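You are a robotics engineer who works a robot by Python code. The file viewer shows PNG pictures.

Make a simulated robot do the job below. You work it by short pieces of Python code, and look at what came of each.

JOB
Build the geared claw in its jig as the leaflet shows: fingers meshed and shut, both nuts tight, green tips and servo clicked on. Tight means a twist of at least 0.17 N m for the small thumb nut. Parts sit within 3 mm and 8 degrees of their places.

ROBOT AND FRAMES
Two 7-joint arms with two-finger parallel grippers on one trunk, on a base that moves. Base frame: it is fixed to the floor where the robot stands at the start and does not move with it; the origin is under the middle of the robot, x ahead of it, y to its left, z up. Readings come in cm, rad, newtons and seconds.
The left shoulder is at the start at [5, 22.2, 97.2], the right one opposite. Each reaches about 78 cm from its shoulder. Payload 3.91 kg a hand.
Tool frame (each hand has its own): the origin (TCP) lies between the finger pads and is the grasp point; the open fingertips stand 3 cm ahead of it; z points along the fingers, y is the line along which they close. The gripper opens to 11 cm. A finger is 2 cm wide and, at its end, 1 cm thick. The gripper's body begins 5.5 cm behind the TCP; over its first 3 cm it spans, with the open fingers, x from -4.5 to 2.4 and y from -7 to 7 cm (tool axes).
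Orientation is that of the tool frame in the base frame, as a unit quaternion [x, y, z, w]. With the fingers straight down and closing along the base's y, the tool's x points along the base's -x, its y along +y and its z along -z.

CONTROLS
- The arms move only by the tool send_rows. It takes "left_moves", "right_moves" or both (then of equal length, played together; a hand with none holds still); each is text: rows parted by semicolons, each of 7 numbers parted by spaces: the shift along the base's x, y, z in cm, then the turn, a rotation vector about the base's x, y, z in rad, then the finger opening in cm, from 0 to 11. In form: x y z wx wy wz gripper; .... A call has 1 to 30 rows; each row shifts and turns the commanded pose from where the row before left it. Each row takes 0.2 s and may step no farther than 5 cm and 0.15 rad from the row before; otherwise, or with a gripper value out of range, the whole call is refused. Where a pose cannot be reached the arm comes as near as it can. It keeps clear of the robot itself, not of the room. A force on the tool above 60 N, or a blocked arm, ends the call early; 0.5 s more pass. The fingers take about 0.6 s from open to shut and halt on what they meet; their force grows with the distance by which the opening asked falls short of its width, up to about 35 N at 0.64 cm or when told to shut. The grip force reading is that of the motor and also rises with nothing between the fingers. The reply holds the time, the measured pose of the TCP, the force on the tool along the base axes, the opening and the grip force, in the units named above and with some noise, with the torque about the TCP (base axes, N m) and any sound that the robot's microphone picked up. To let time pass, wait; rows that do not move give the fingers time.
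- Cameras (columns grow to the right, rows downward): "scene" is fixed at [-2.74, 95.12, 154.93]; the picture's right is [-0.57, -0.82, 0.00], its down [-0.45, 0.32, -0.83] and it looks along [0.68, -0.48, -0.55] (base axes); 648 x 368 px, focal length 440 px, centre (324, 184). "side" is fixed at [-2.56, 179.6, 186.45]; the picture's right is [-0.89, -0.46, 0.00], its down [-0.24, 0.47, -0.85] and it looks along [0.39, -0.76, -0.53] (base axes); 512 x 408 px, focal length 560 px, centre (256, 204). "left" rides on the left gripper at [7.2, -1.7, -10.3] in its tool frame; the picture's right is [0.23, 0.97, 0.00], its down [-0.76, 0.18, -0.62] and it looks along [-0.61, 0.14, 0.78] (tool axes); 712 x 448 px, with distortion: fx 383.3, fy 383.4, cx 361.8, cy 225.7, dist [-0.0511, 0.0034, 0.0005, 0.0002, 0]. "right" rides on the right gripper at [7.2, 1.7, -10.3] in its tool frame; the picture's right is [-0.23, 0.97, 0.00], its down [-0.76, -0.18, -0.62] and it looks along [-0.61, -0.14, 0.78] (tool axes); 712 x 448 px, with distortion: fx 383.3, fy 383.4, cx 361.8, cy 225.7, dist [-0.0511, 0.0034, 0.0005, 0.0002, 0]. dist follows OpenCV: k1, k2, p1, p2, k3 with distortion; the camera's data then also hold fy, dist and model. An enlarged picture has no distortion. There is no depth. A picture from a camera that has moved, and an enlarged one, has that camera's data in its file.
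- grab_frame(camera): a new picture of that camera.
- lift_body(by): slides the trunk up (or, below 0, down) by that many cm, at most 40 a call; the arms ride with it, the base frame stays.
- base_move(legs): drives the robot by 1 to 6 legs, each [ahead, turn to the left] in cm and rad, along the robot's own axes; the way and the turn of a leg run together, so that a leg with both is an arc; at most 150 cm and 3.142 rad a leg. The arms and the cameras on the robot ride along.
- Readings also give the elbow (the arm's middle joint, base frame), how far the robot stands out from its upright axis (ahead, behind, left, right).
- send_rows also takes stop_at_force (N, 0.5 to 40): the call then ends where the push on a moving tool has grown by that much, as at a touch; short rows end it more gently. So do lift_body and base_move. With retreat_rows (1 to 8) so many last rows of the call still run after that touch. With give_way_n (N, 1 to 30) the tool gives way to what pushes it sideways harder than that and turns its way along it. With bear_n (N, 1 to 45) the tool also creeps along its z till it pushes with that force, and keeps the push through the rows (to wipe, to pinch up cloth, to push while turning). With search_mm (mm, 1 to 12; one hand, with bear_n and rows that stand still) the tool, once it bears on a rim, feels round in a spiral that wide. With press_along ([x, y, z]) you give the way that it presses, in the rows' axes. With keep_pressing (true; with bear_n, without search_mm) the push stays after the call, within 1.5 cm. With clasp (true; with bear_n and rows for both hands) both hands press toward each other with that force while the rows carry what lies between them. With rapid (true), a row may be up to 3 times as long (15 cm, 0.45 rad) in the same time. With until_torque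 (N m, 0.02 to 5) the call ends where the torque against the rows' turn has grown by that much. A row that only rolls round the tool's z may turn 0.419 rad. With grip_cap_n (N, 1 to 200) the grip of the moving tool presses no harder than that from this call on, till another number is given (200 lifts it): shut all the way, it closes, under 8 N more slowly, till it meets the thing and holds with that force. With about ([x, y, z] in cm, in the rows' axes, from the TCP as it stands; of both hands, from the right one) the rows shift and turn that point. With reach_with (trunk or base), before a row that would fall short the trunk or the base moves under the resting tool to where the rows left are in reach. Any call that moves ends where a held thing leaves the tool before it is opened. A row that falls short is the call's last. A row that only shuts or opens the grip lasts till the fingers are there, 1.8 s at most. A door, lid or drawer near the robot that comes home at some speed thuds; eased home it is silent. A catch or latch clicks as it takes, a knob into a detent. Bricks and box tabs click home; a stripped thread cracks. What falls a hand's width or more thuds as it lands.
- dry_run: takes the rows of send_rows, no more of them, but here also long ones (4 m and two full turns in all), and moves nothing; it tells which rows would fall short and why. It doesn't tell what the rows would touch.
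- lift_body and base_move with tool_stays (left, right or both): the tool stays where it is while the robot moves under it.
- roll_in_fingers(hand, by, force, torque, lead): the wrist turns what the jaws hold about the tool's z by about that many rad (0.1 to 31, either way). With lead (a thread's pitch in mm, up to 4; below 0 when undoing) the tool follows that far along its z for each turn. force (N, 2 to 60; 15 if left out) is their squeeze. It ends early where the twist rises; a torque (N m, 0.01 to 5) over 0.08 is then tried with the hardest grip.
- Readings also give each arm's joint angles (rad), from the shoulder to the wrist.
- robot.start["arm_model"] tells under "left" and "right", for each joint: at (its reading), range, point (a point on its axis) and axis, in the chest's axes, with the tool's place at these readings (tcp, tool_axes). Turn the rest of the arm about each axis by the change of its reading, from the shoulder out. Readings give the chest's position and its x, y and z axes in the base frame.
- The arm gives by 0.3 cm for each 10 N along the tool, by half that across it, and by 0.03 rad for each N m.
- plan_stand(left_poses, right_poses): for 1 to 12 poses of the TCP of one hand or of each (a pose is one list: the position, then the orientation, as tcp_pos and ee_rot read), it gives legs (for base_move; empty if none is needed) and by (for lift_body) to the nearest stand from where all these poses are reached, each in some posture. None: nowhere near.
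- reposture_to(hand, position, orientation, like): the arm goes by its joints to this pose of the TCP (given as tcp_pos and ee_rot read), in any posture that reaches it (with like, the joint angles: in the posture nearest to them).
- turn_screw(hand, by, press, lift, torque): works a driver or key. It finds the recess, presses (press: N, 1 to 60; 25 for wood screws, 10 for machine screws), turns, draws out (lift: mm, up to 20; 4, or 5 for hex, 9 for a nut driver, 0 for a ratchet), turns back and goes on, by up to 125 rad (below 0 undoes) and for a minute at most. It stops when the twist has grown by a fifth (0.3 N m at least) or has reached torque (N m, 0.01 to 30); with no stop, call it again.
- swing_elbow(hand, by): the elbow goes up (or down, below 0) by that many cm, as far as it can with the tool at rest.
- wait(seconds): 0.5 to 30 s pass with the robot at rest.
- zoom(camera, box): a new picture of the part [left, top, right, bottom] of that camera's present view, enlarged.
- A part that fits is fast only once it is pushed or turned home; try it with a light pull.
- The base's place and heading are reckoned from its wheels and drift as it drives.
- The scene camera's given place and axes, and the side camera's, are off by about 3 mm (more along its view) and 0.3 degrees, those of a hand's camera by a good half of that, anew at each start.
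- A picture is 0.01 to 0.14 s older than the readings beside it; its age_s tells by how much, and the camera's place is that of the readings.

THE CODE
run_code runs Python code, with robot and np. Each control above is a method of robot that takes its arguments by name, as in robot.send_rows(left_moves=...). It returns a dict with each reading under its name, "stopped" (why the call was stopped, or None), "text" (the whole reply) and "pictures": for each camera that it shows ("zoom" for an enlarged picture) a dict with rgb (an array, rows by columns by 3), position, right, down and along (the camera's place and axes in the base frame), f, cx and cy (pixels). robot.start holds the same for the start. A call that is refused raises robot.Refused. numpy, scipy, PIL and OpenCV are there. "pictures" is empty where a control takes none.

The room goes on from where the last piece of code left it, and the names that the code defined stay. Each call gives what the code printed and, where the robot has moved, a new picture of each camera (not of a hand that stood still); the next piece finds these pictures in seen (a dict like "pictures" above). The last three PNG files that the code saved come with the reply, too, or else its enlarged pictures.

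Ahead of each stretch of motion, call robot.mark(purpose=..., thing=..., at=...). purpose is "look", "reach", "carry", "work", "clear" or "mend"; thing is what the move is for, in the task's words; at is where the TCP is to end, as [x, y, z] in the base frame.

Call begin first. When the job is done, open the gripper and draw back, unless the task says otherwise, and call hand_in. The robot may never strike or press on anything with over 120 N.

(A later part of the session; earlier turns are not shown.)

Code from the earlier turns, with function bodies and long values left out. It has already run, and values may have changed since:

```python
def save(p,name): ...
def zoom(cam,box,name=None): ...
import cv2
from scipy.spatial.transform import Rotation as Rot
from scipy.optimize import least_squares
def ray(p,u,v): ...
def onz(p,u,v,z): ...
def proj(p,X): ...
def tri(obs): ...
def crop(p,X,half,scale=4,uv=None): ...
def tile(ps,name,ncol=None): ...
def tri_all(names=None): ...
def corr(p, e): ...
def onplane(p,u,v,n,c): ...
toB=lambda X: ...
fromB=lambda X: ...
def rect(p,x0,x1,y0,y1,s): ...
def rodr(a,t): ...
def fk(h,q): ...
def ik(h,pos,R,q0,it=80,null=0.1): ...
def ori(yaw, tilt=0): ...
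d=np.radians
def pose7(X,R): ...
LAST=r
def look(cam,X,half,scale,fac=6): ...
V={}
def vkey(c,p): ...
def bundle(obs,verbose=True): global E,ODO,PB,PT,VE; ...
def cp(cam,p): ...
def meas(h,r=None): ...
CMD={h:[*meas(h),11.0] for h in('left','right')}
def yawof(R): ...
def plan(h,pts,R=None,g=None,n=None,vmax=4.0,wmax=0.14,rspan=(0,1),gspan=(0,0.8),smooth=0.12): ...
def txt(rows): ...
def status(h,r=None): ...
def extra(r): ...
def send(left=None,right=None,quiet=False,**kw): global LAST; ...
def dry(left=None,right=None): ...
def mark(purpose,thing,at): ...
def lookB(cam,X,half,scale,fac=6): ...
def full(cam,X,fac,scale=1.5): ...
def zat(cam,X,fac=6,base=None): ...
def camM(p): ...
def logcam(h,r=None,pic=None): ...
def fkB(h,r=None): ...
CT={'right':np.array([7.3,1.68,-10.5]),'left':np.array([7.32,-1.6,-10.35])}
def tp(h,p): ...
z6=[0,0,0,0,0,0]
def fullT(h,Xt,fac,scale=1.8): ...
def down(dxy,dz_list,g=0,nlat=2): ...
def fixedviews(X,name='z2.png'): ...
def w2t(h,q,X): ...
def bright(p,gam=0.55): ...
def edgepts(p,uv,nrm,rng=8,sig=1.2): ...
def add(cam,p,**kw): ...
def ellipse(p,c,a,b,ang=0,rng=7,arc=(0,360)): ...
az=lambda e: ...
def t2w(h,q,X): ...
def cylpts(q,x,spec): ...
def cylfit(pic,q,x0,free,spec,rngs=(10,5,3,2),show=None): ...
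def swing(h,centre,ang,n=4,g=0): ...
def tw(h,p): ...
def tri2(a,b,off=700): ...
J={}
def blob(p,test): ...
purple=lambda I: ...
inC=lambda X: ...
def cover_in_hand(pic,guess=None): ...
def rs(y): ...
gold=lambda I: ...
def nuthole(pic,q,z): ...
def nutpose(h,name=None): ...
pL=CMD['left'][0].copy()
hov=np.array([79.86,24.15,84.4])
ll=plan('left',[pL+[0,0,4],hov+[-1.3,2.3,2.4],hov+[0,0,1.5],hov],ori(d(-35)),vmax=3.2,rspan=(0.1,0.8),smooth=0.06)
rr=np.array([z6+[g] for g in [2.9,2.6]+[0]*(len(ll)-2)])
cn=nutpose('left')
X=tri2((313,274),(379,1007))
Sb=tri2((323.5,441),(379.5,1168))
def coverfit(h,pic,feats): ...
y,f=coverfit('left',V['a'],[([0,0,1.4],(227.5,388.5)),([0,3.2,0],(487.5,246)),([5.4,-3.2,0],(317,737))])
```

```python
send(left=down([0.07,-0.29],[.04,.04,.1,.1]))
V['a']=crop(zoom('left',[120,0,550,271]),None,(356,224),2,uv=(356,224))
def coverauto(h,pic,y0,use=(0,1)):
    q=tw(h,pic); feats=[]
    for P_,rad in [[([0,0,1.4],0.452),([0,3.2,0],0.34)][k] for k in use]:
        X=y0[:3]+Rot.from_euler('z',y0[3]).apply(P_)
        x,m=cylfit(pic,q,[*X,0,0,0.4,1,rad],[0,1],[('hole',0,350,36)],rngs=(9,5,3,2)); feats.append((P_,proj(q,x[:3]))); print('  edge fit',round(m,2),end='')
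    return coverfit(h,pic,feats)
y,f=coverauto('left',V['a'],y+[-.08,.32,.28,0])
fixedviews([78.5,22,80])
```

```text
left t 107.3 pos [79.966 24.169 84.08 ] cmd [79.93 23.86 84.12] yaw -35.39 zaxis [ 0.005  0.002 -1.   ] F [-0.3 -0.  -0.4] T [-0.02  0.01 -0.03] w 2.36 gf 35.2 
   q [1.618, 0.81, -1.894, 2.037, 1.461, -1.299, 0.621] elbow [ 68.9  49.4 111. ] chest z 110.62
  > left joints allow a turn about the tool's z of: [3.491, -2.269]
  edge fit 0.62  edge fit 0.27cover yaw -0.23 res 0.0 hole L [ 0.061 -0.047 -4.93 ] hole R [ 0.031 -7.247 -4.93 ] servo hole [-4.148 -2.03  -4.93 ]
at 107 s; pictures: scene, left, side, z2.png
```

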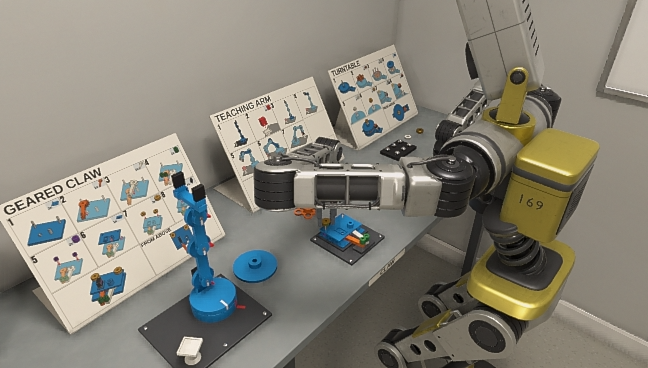

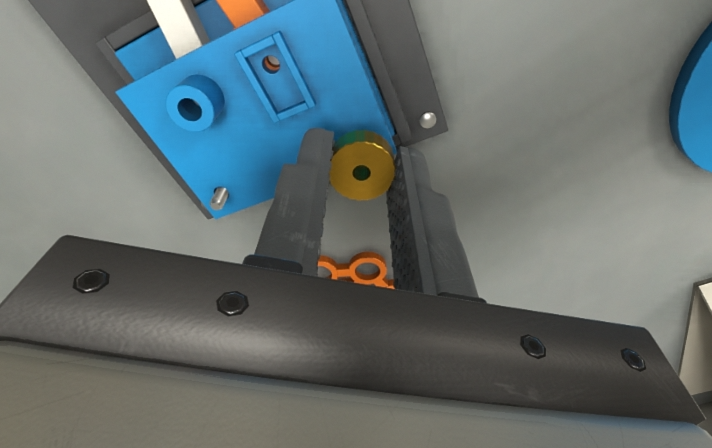

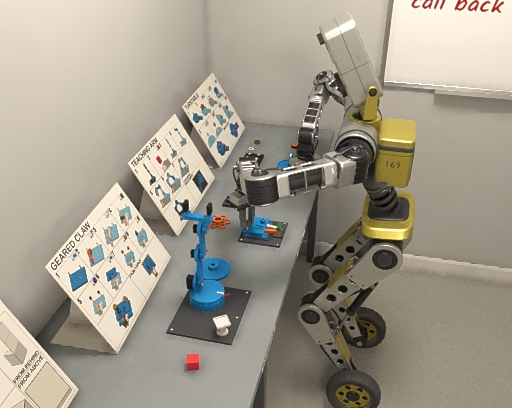

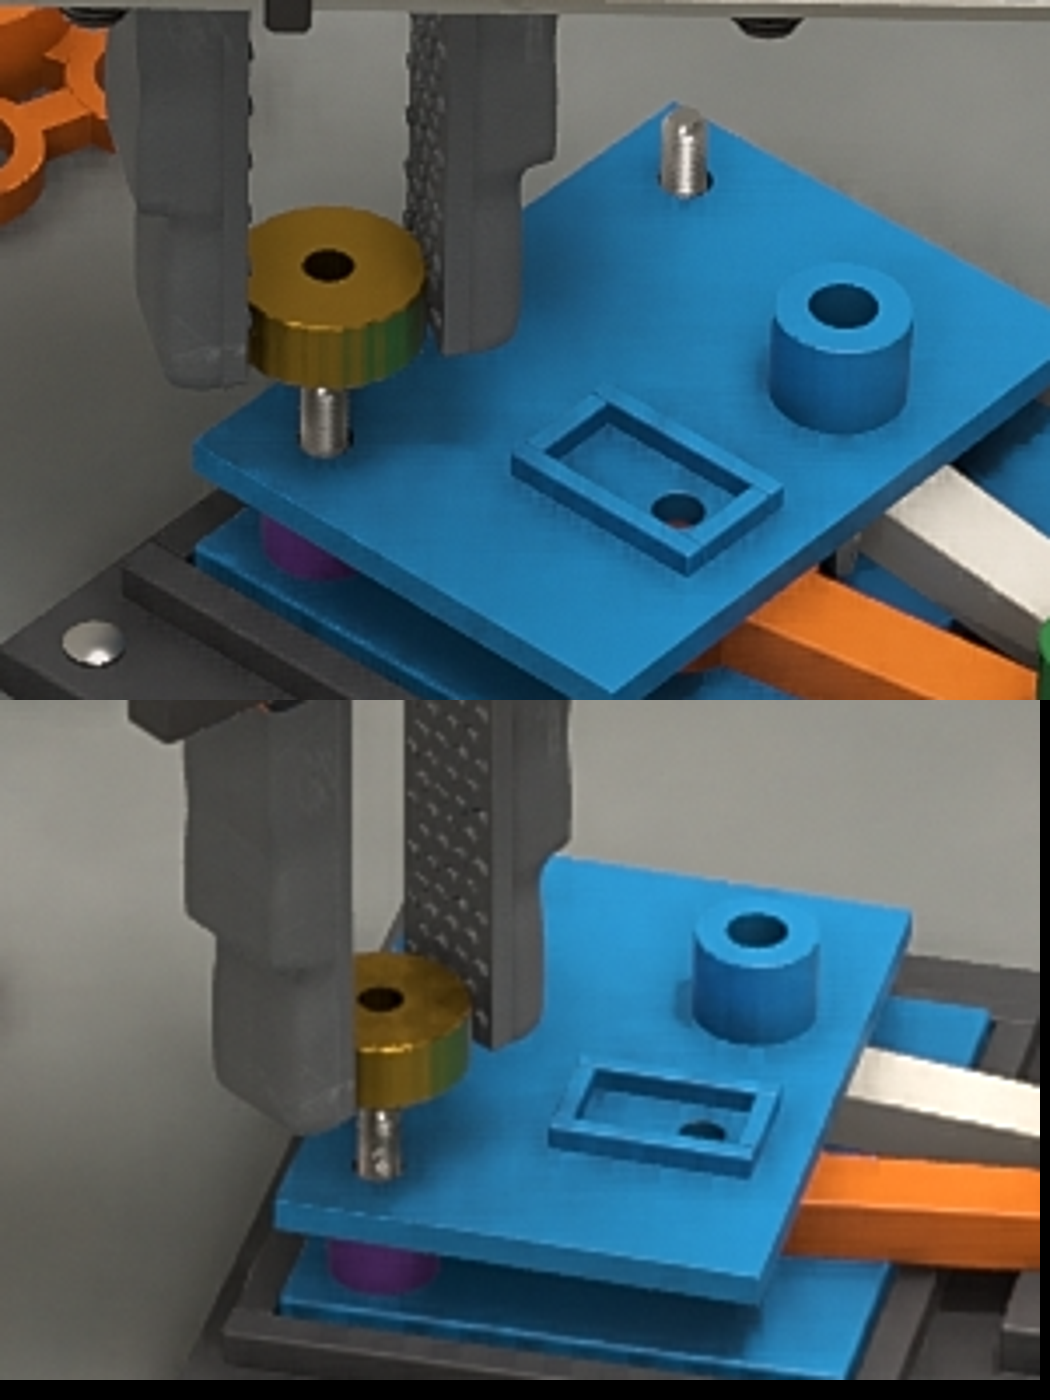

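```python
print(tri2((329,265),(381,998.5)))
m0=meas('left')[0]
send(left=down([0.02,0],[.15,.15,.12,.1,.1,.1,.1,.1,.1,.1,.1,.1]),stop_at_force=3)
dm=meas('left')[0]-m0; print(dm)
V['a']=crop(zoom('left',[120,0,550,271]),None,(356,224),2,uv=(356,224)); save(V['a'],'z1.png')
y,f=coverauto('left',V['a'],y-[0,0,dm[2],0])
fixedviews([78.5,22,80])
```

```text
[79.938 24.176 81.89 ]
left t 110.2 pos [80.107 24.197 82.95 ] cmd [80.107 24.197 82.95 ] yaw -35.39 zaxis [ 0.005  0.002 -1.   ] F [-0.5 -0.3  0.9] T [-0.04  0.06  0.03] w 2.36 gf 35.1 
   q [1.593, 0.805, -1.901, 2.023, 1.44, -1.281, 0.62] elbow [ 69.2  49.8 110.5] chest z 110.62
  > left joints allow a turn about the tool's z of: [3.491, -2.443]
  > stopped in row 12 (left hand): the force on the tool changed by as much as was asked; the commanded pose now lies on the row's line, as far along as the tool got
  STOPPED: stopped in row 12 (left hand): the force on the tool changed by as much as was asked; the commanded pose now lies on the row's line, as far along as the tool got
[ 0.14   0.028 -1.13 ]
  edge fit 0.25  edge fit 0.29cover yaw -0.53 res 0.0 hole L [ 0.035 -0.08  -3.857] hole R [-0.032 -7.279 -3.857] servo hole [-4.183 -2.04  -3.857]
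at 110 s; pictures: scene, left, side, z1.png, z2.png
```

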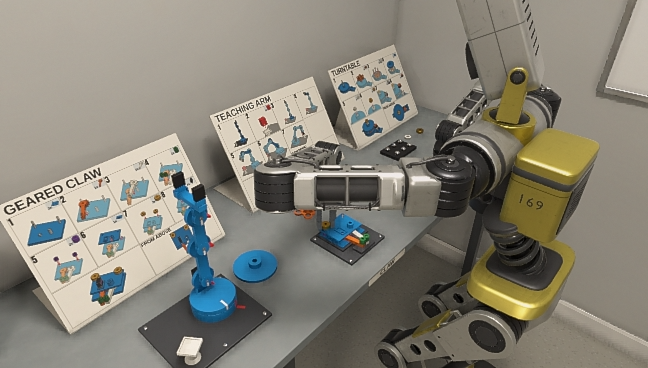

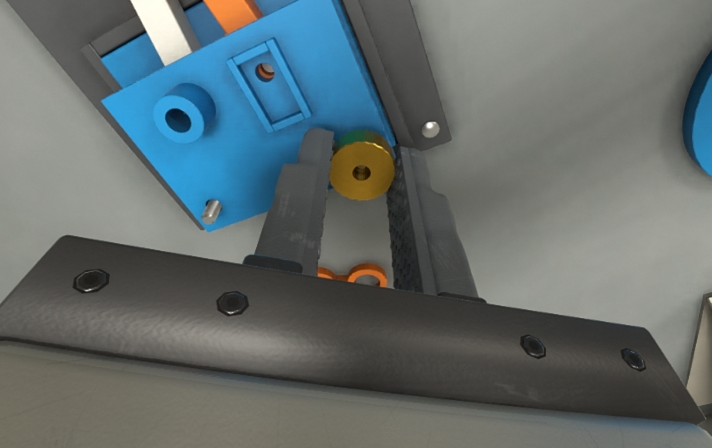

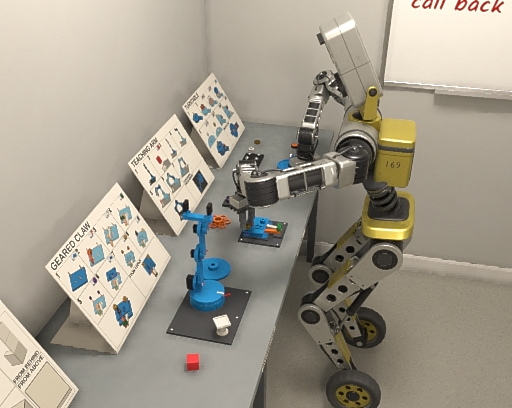

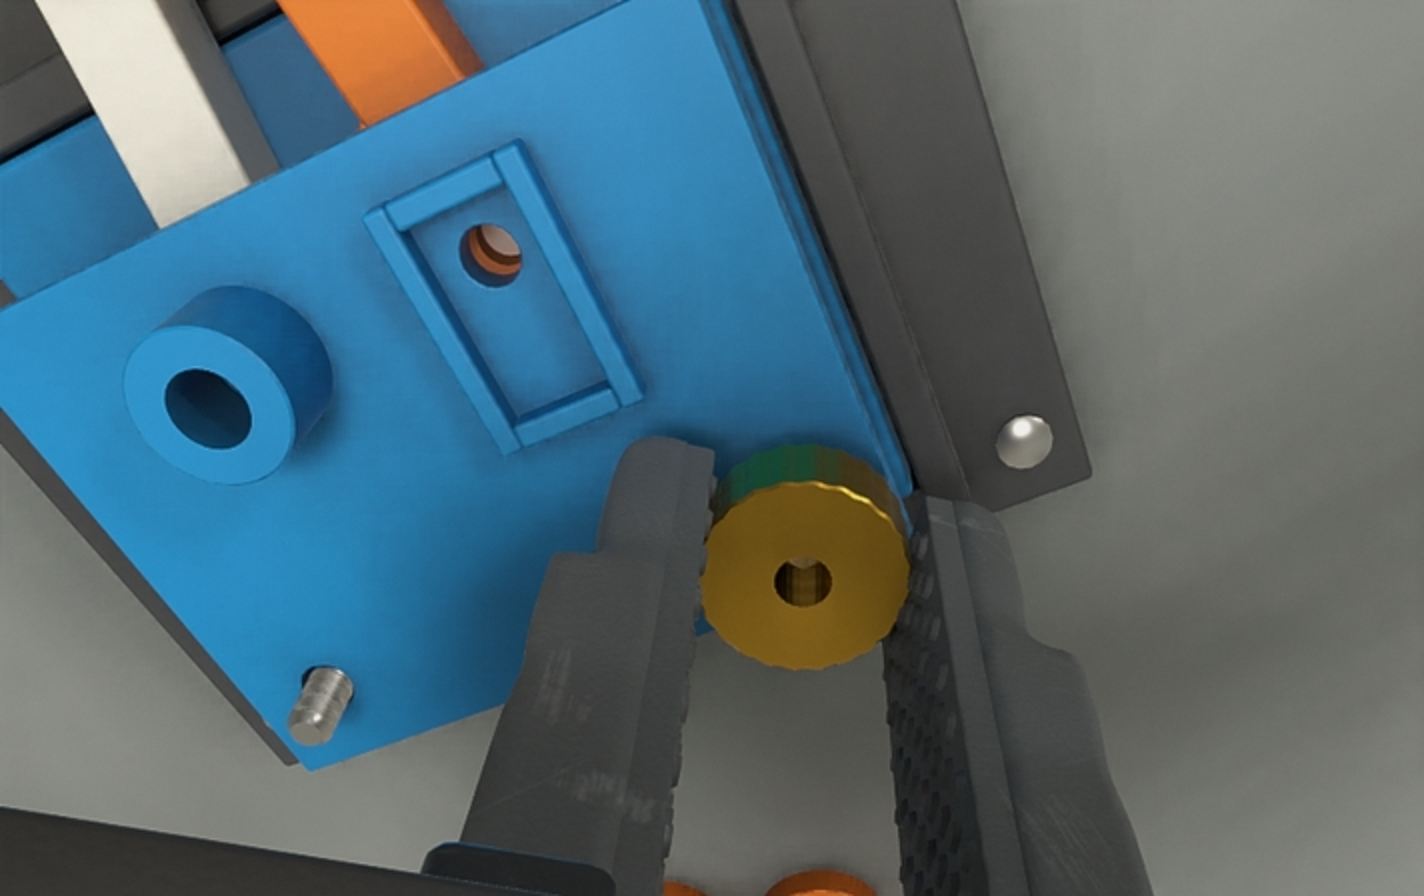

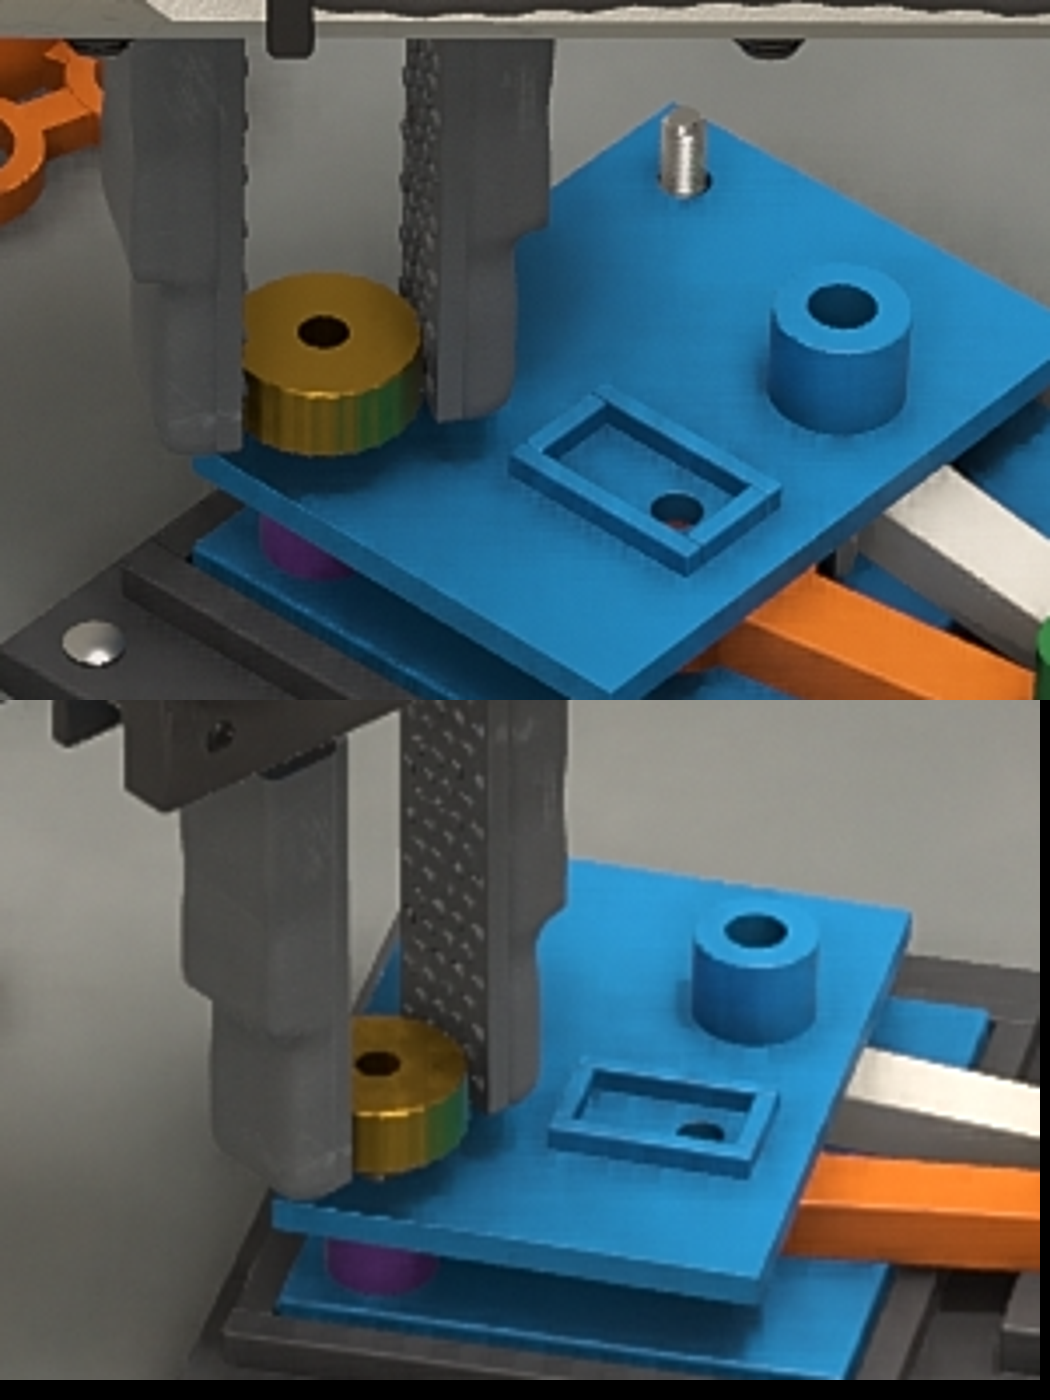

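```python
X0=tri2((324,331.5),(376.5,1063)); print(X0)
def roll(h,**kw):
    global LAST
    r=robot.roll_in_fingers(hand=h,**kw); LAST=r
    CMD[h][0],CMD[h][1]=meas(h); CMD[h][2]=r[h+'_grip_width']; status(h); extra(r); return r
mark('work','small thumb nut',CMD['left'][0]-[0,0,.4])
r=roll('left',by=6.3,lead=1.0,torque=0.25)
V['a']=crop(zoom('left',[120,0,550,271]),None,(356,224),2,uv=(356,224)); save(V['a'],'z1.png')
fixedviews([78.5,22,80])
```

```text
[80.009 24.18  80.787]
left t 122.5 pos [79.992 24.317 82.83 ] cmd [79.992 24.317 82.83 ] yaw 144.36 zaxis [ 0.  0. -1.] F [-0.5  0.  -0.3] T [0.   0.01 0.01] w 3.8 gf 0.1 
   q [1.34, 0.84, -1.604, 2.019, 1.344, -1.452, -2.566] elbow [ 67.6  50.3 105.7] chest z 110.66
  > left_mean force: [-0.23, -0.16, 0.33]
  > right_mean force: [-0.12, -0.04, 0.11]
  > fingers rolled: 6.283
  > strokes: 3
at 123 s; pictures: scene, left, side, z1.png, z2.png
```

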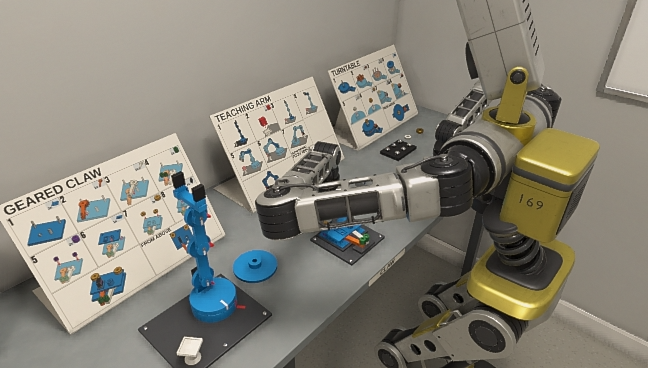

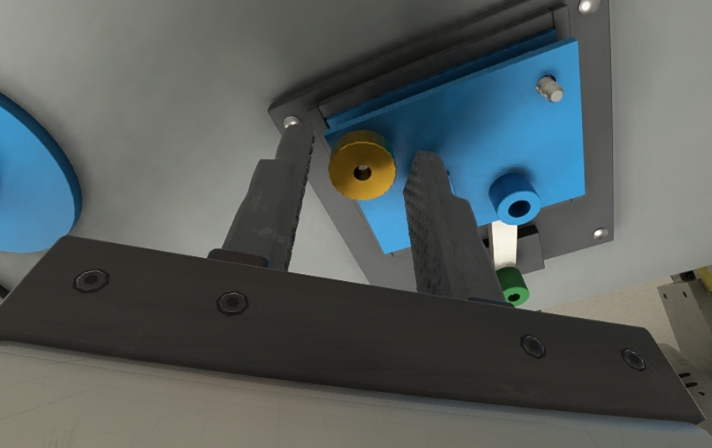

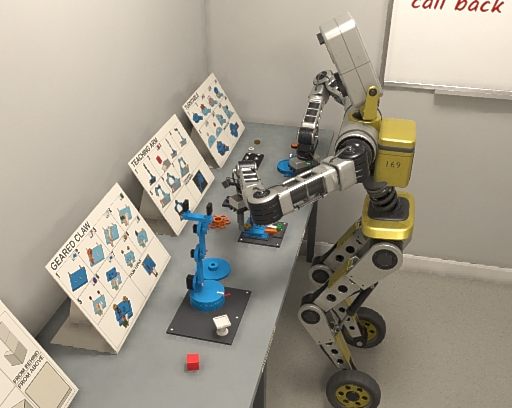

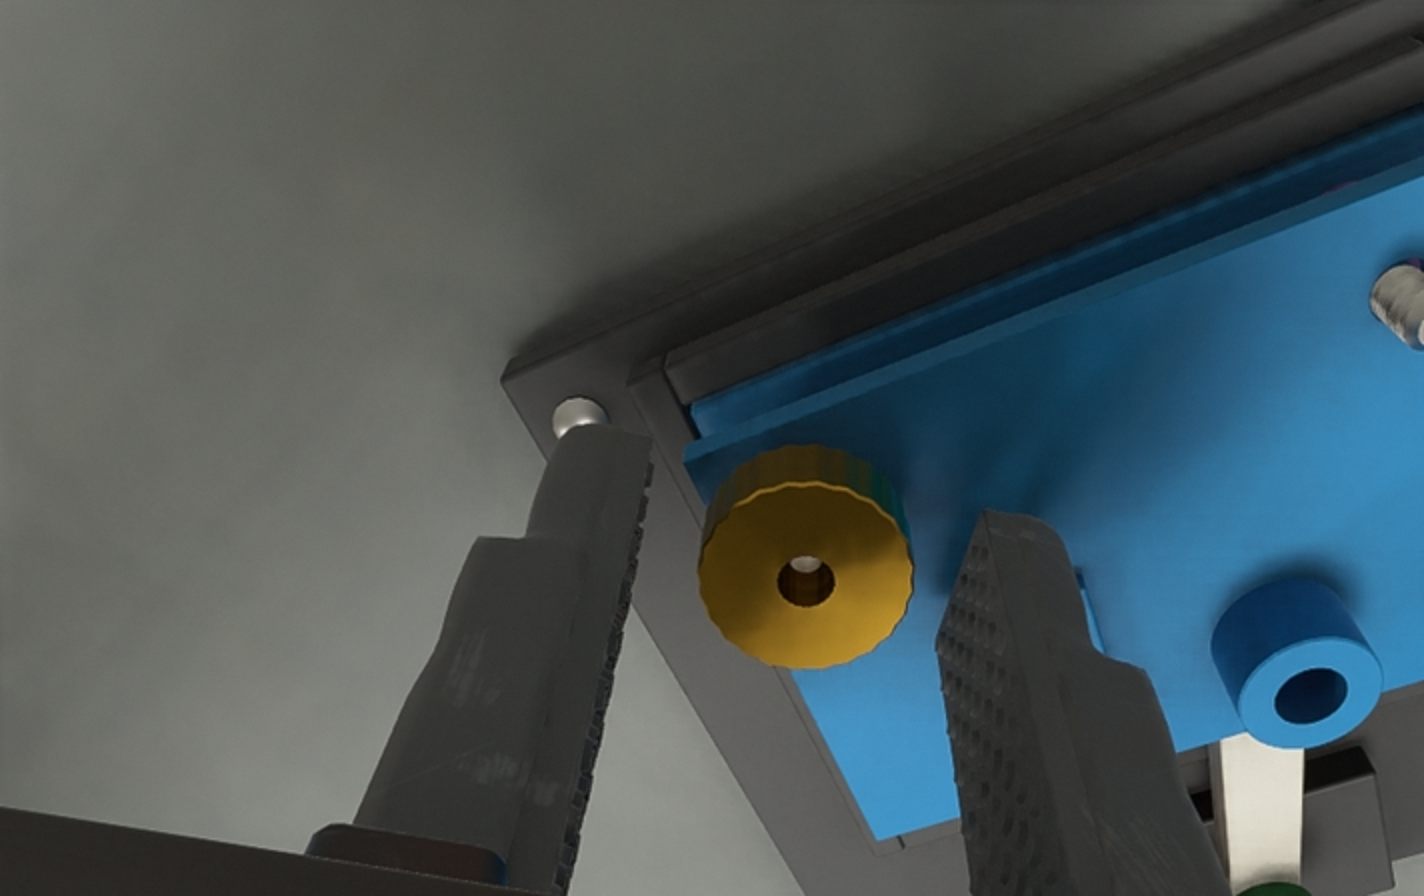

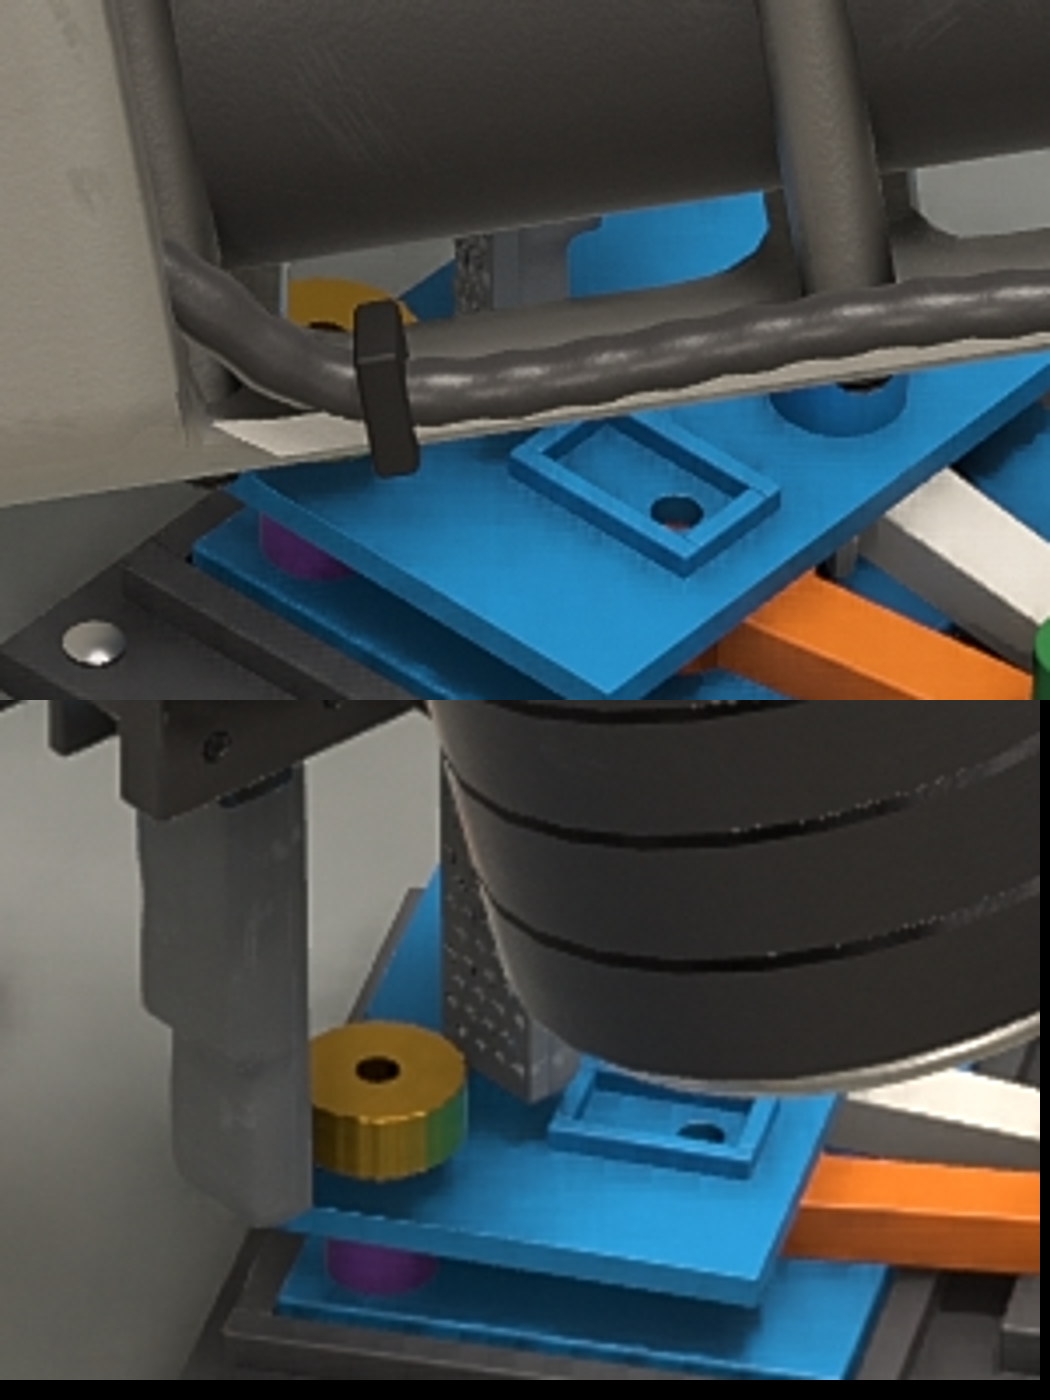

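```python
print('rim top',tri2((510,457),(549,1130)),'rim foot',tri2((510,475),(549,1147)))
qs=cp('side',V['d1']); o,dd=ray(qs,377,1069.5-700); o,dd=toB(o),toB(dd); print('nut top',o+dd*(24.19-o[1])/dd[1])
o,dd=ray(qs,377,1181-700); o,dd=toB(o),toB(dd); print('body foot',o+dd*(24.19+1.21-o[1])/dd[1])
cn=nutpose('left')
```

```text
rim top [77.781 23.115 79.318] rim foot [77.783 23.104 79.018]
nut top [79.999 24.19  80.684]
body foot [79.684 25.4   79.645]
left nut in tool [-0.007  0.025  2.07 ] hole r 0.336 0.25
at 123 s; pictures: 374_zoom.png
```

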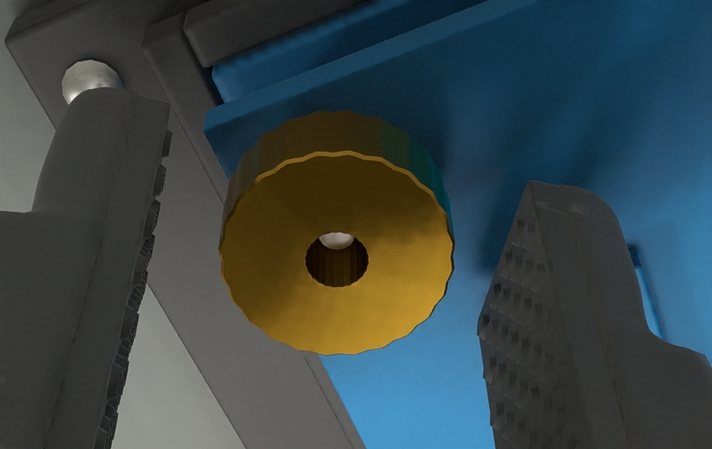

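```python
r=roll('left',by=28,lead=0.65,torque=0.25)
V['a']=fullT('left',[0,0,2.4],2.2); save(V['a'],'z1.png')
fixedviews([76.5,22,80])
```

```text
left t 181.0 pos [80.007 24.293 82.64 ] cmd [80.007 24.293 82.64 ] yaw -48.77 zaxis [ 0.004 -0.    -1.   ] F [-0.2 -0.1  0.2] T [0.   0.01 0.03] w 3.82 gf 0.1 
   q [0.785, 0.716, -0.941, 2.021, 1.066, -1.841, 0.201] elbow [64.6 47.7 94.7] chest z 110.66
  > left_mean force: [-0.4, 0.5, -0.16]
  > right_mean force: [0.15, 0.24, -0.04]
  > fingers rolled: 20.089
  > strokes: 10
  > stopped: the twist at the wrist rose to the torque asked for
  STOPPED: the twist at the wrist rose to the torque asked for
at 181 s; pictures: scene, left, side, z1.png, z2.png
```

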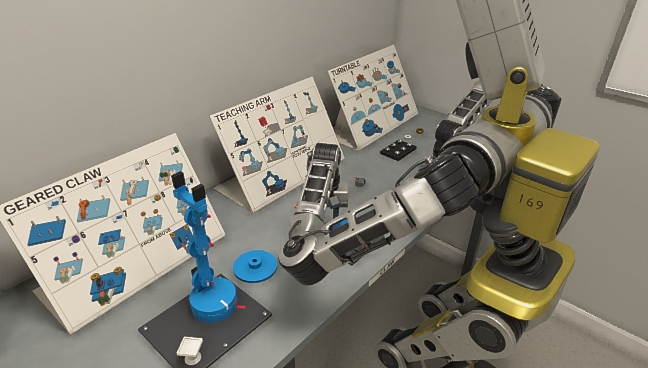

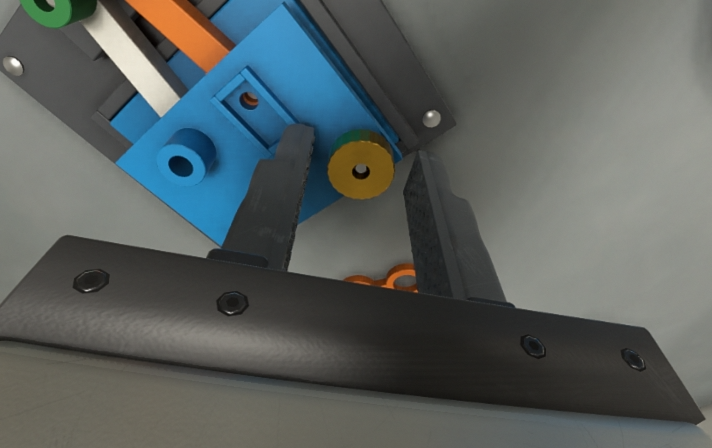

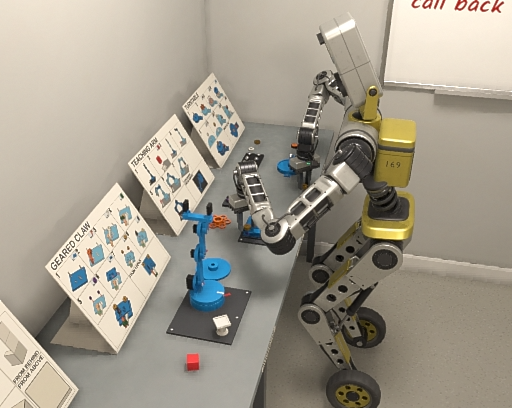

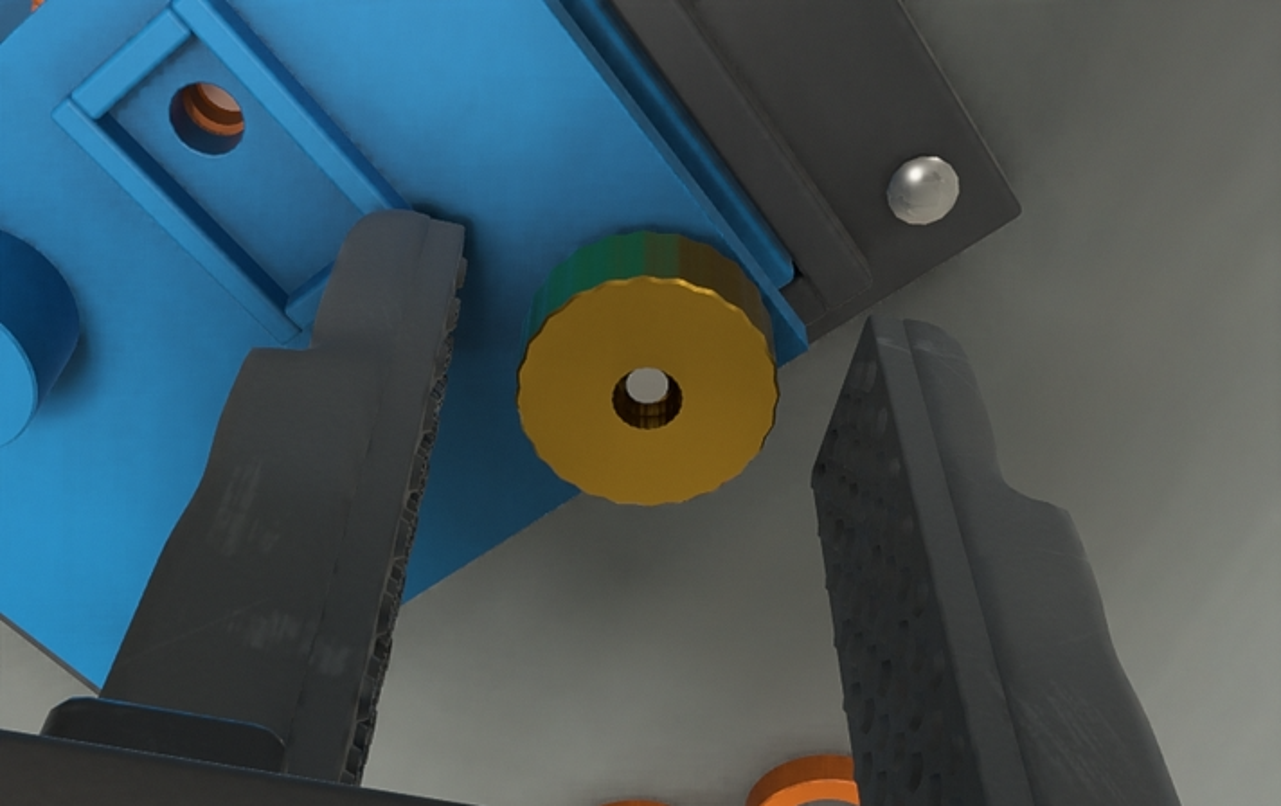

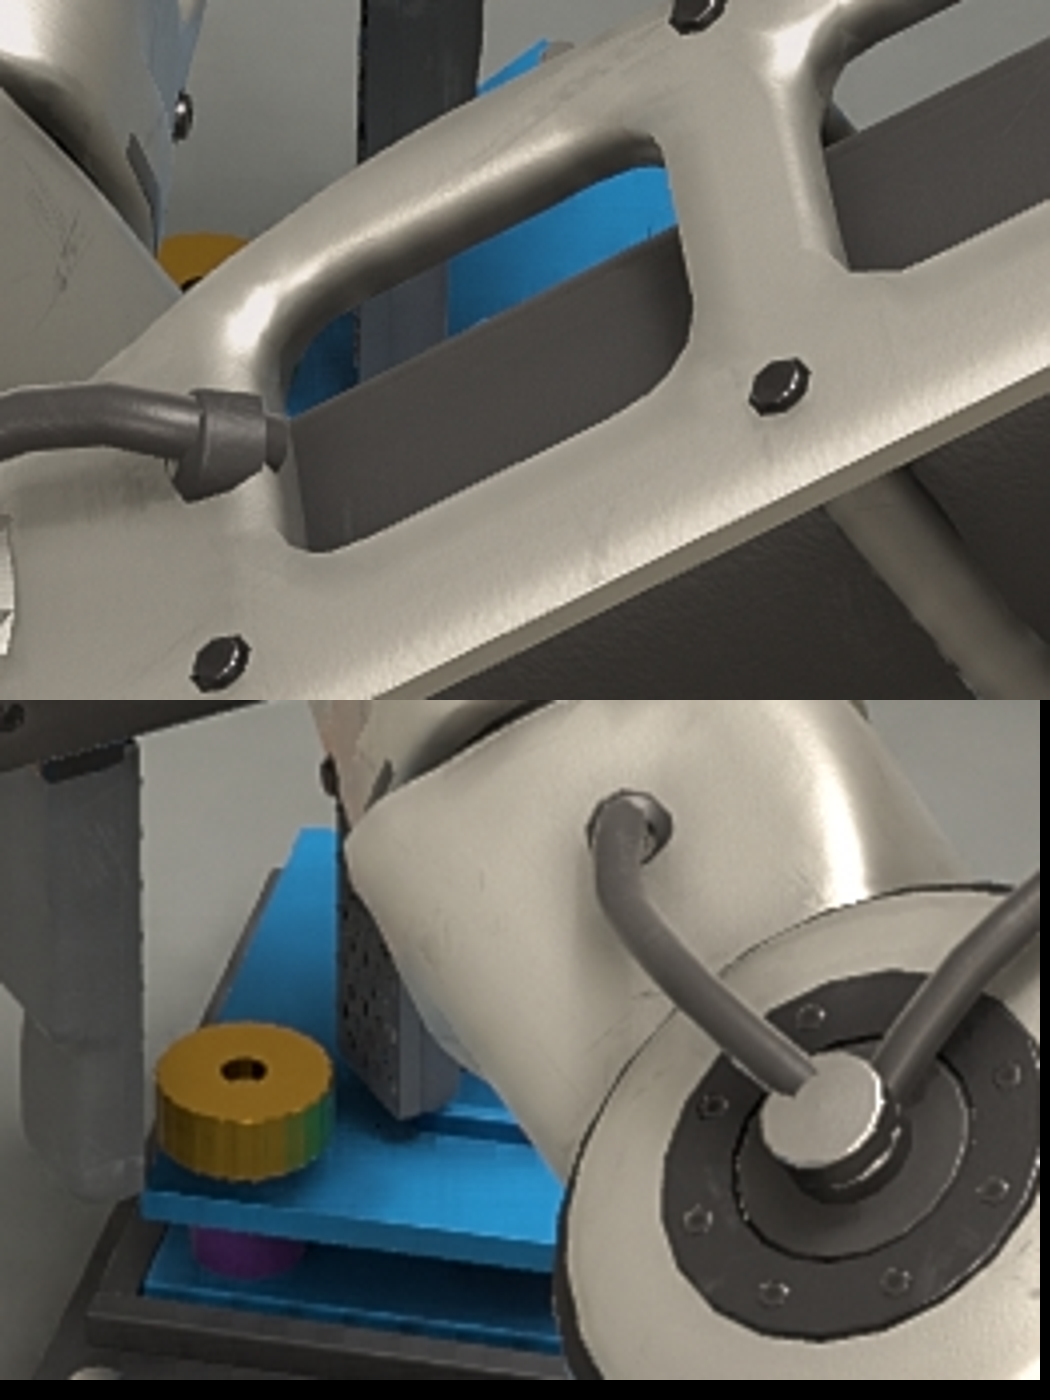

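```python
qs=cp('side',V['d1']); o,dd=ray(qs,243.5,1069.5-700); o,dd=toB(o),toB(dd); print('nut top',o+dd*(24.19-o[1])/dd[1])
pL=CMD['left'][0].copy(); pR=CMD['right'][0].copy(); hov=np.array([80.1,16.93,84.2])
n=17
ll=plan('left',[pL+[0,0,4],[85,39,95]],g=5,n=10,gspan=(0.3,0.8)); ll=np.vstack([ll]+[z6+[5]]*(n-10))
rr=plan('right',[pR+[1.0,0.5,4],[73,1,86.5],hov+[-1,-2.3,2.4],hov+[0,0,1.5],hov],ori(d(-30)),n=n,rspan=(0.1,0.8),smooth=0.05)
t_=robot.dry_run(left_moves=txt(ll),right_moves=txt(rr))['text']; print(t_)
assert 'every row is in reach' in t_
mark('carry','small thumb nut',hov-[0,0,1.3])
send(left=ll,right=rr)
cm=nutpose('right')
V['a']=crop(zoom('right',[190,0,620,271]),None,(356,224),2,uv=(356,224)); save(V['a'],'z1.png')
fixedviews([78.5,19.5,80.3])
```

```text
nut top [79.953 24.19  80.366]
every row is in reach
left t 184.9 pos [85.158 38.863 95.17 ] cmd [85. 39. 95.] yaw -48.66 zaxis [ 0.005  0.001 -1.   ] F [-0.1 -1.4  0.3] T [ 0.    0.02 -0.02] w 4.94 gf 0.1 
   q [1.23, 1.073, -1.018, 1.81, 1.466, -1.847, -0.169] elbow [ 62.2  54.9 106.6] chest z 110.77
right t 184.9 pos [79.959 16.807 84.26 ] cmd [80.1  16.93 84.2 ] yaw -29.70 zaxis [-0.001 -0.002 -1.   ] F [-0.1 -1.3 -0.1] T [ 0.02 -0.01  0.01] w 2.38 gf 34.7 
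   q [1.573, -0.079, -1.822, 1.443, -1.534, 1.323, -1.108] elbow [ 76.4 -10.7 110.3] chest z 110.77
  > left joints allow a turn about the tool's z of: [2.793, -3.142]
  > right joints allow a turn about the tool's z of: [4.363, -1.92]
right nut in tool [ 0.034 -0.     2.07 ] hole r 0.333 0.24
at 185 s; pictures: scene, right, left, side, z1.png, z2.png
```

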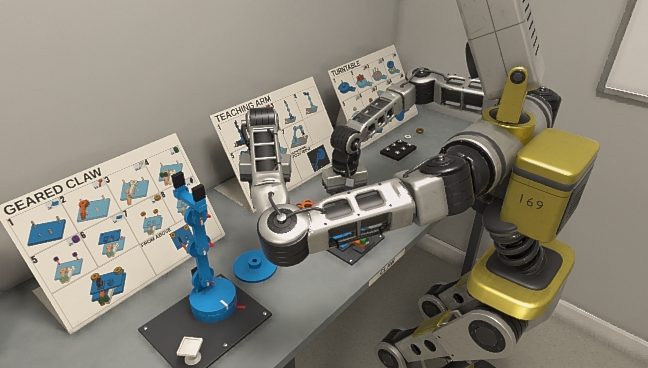

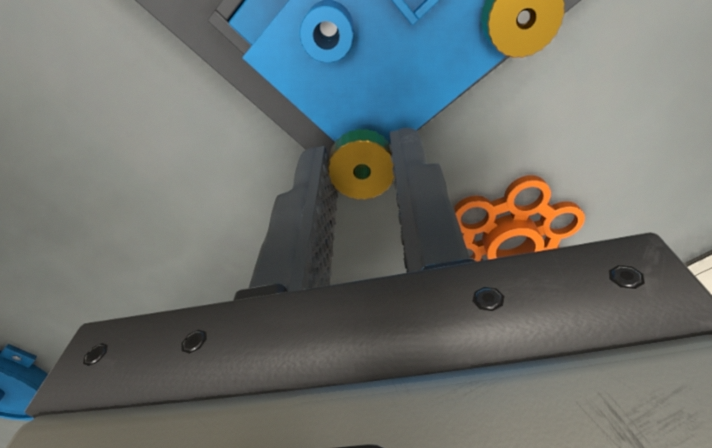

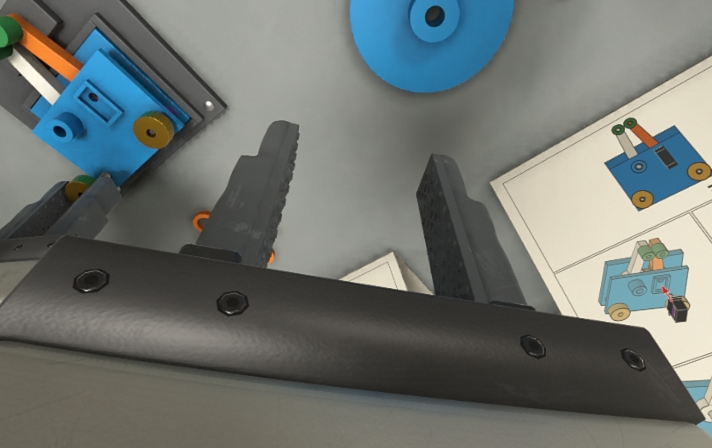

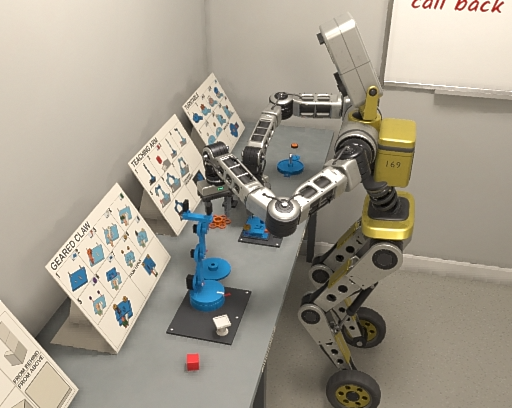

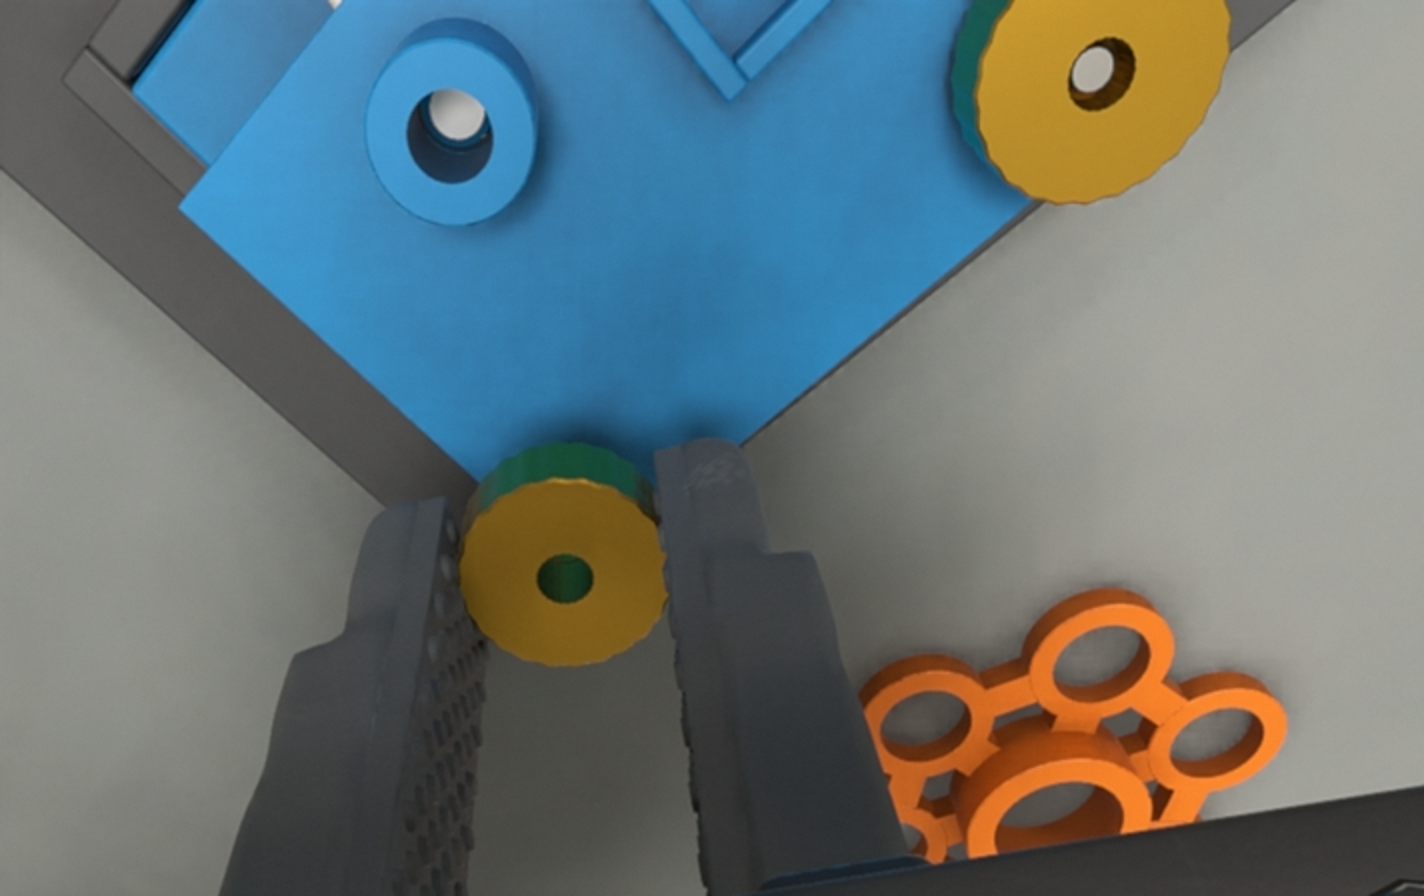

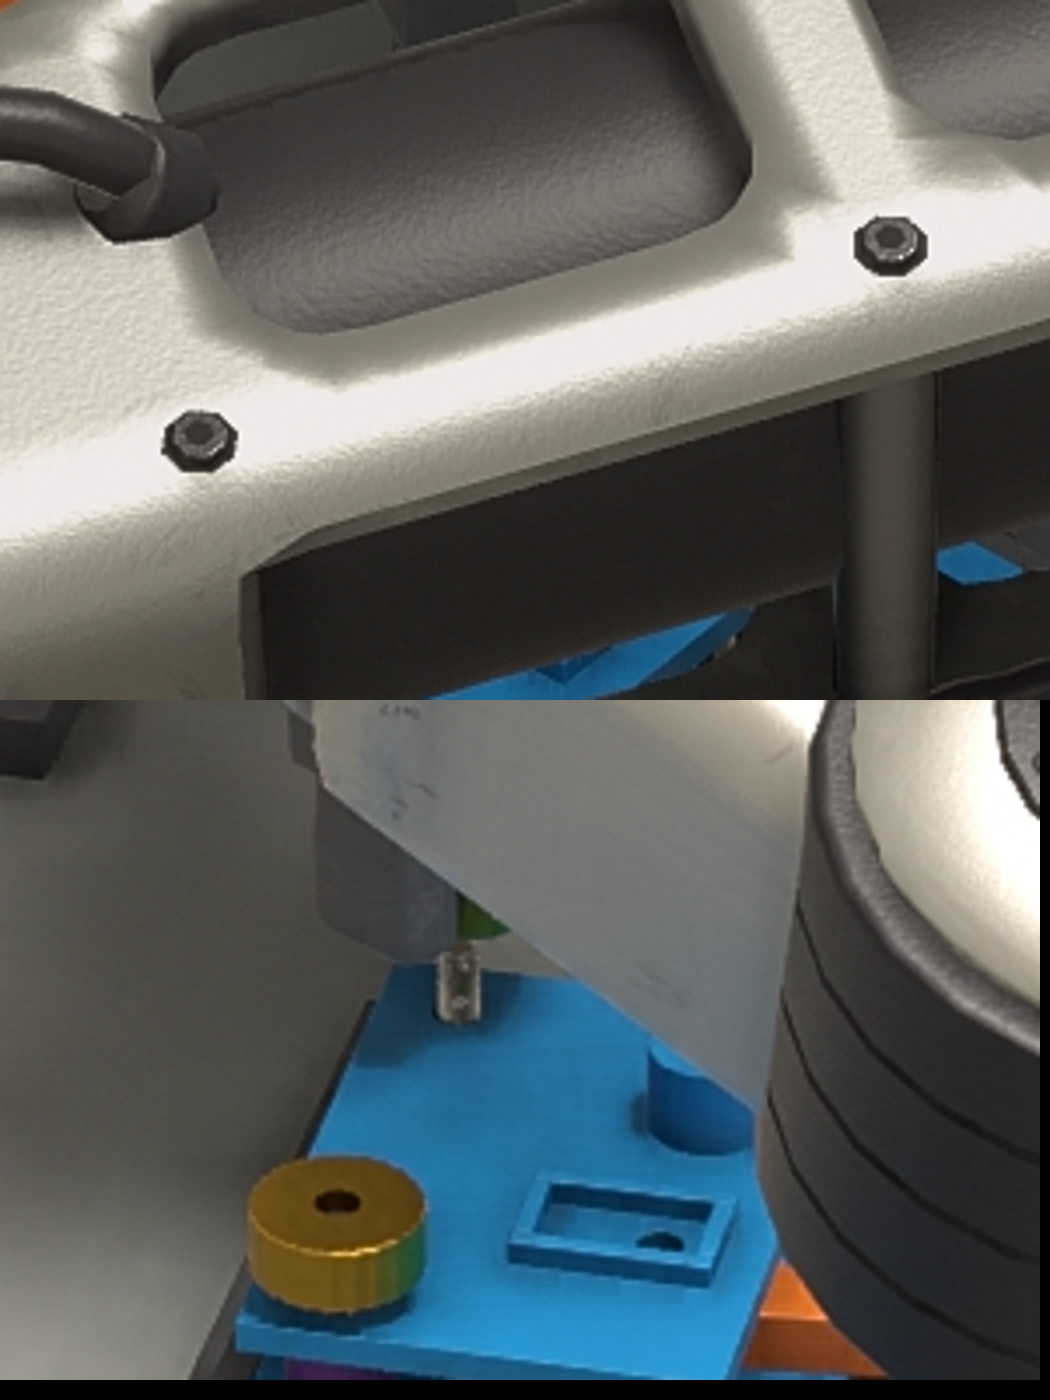

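```python
eS=ellipse(V['a'],(1092,70),25,20,-55,3); eB=ellipse(V['a'],(450,136),47,44,-70,4); eN=ellipse(V['a'],(1102,74),39,30,-52,4); eP=ellipse(V['a'],(456.5,112),29,28,0,3,arc=(-20,200))
print([e[0] for e in (eS,eB,eN,eP)])
y,f=coverfit('right',V['a'],[([0,0,0.3],eP[0]),([4.2,5.2,1.2],eS[0])])
y2,f2=coverfit('right',V['a'],[([0,0,1.4],eB[0]),([4.2,5.2,1.4],eN[0]),([-1.6,-3.2,0],(178,208))])
print(cm, f([4.2,-2,0])-cm)
```

```text
[array([1093.217,   69.873]), array([450.084, 136.263]), array([1101.975,   74.446]), array([455.113, 113.087])]
cover yaw 1.24 res 0.0 hole L [ 0.018  7.354 -5.107] hole R [ 0.173  0.156 -5.107] servo hole [-4.138  5.264 -5.107]
cover yaw 1.27 res 0.6 hole L [ 0.042  7.369 -5.121] hole R [ 0.201  0.17  -5.121] servo hole [-4.113  5.276 -5.121]
[-0.031  0.013 -2.07 ] [ 0.204  0.143 -3.037]
at 185 s; pictures: none, as the robot has not moved
```

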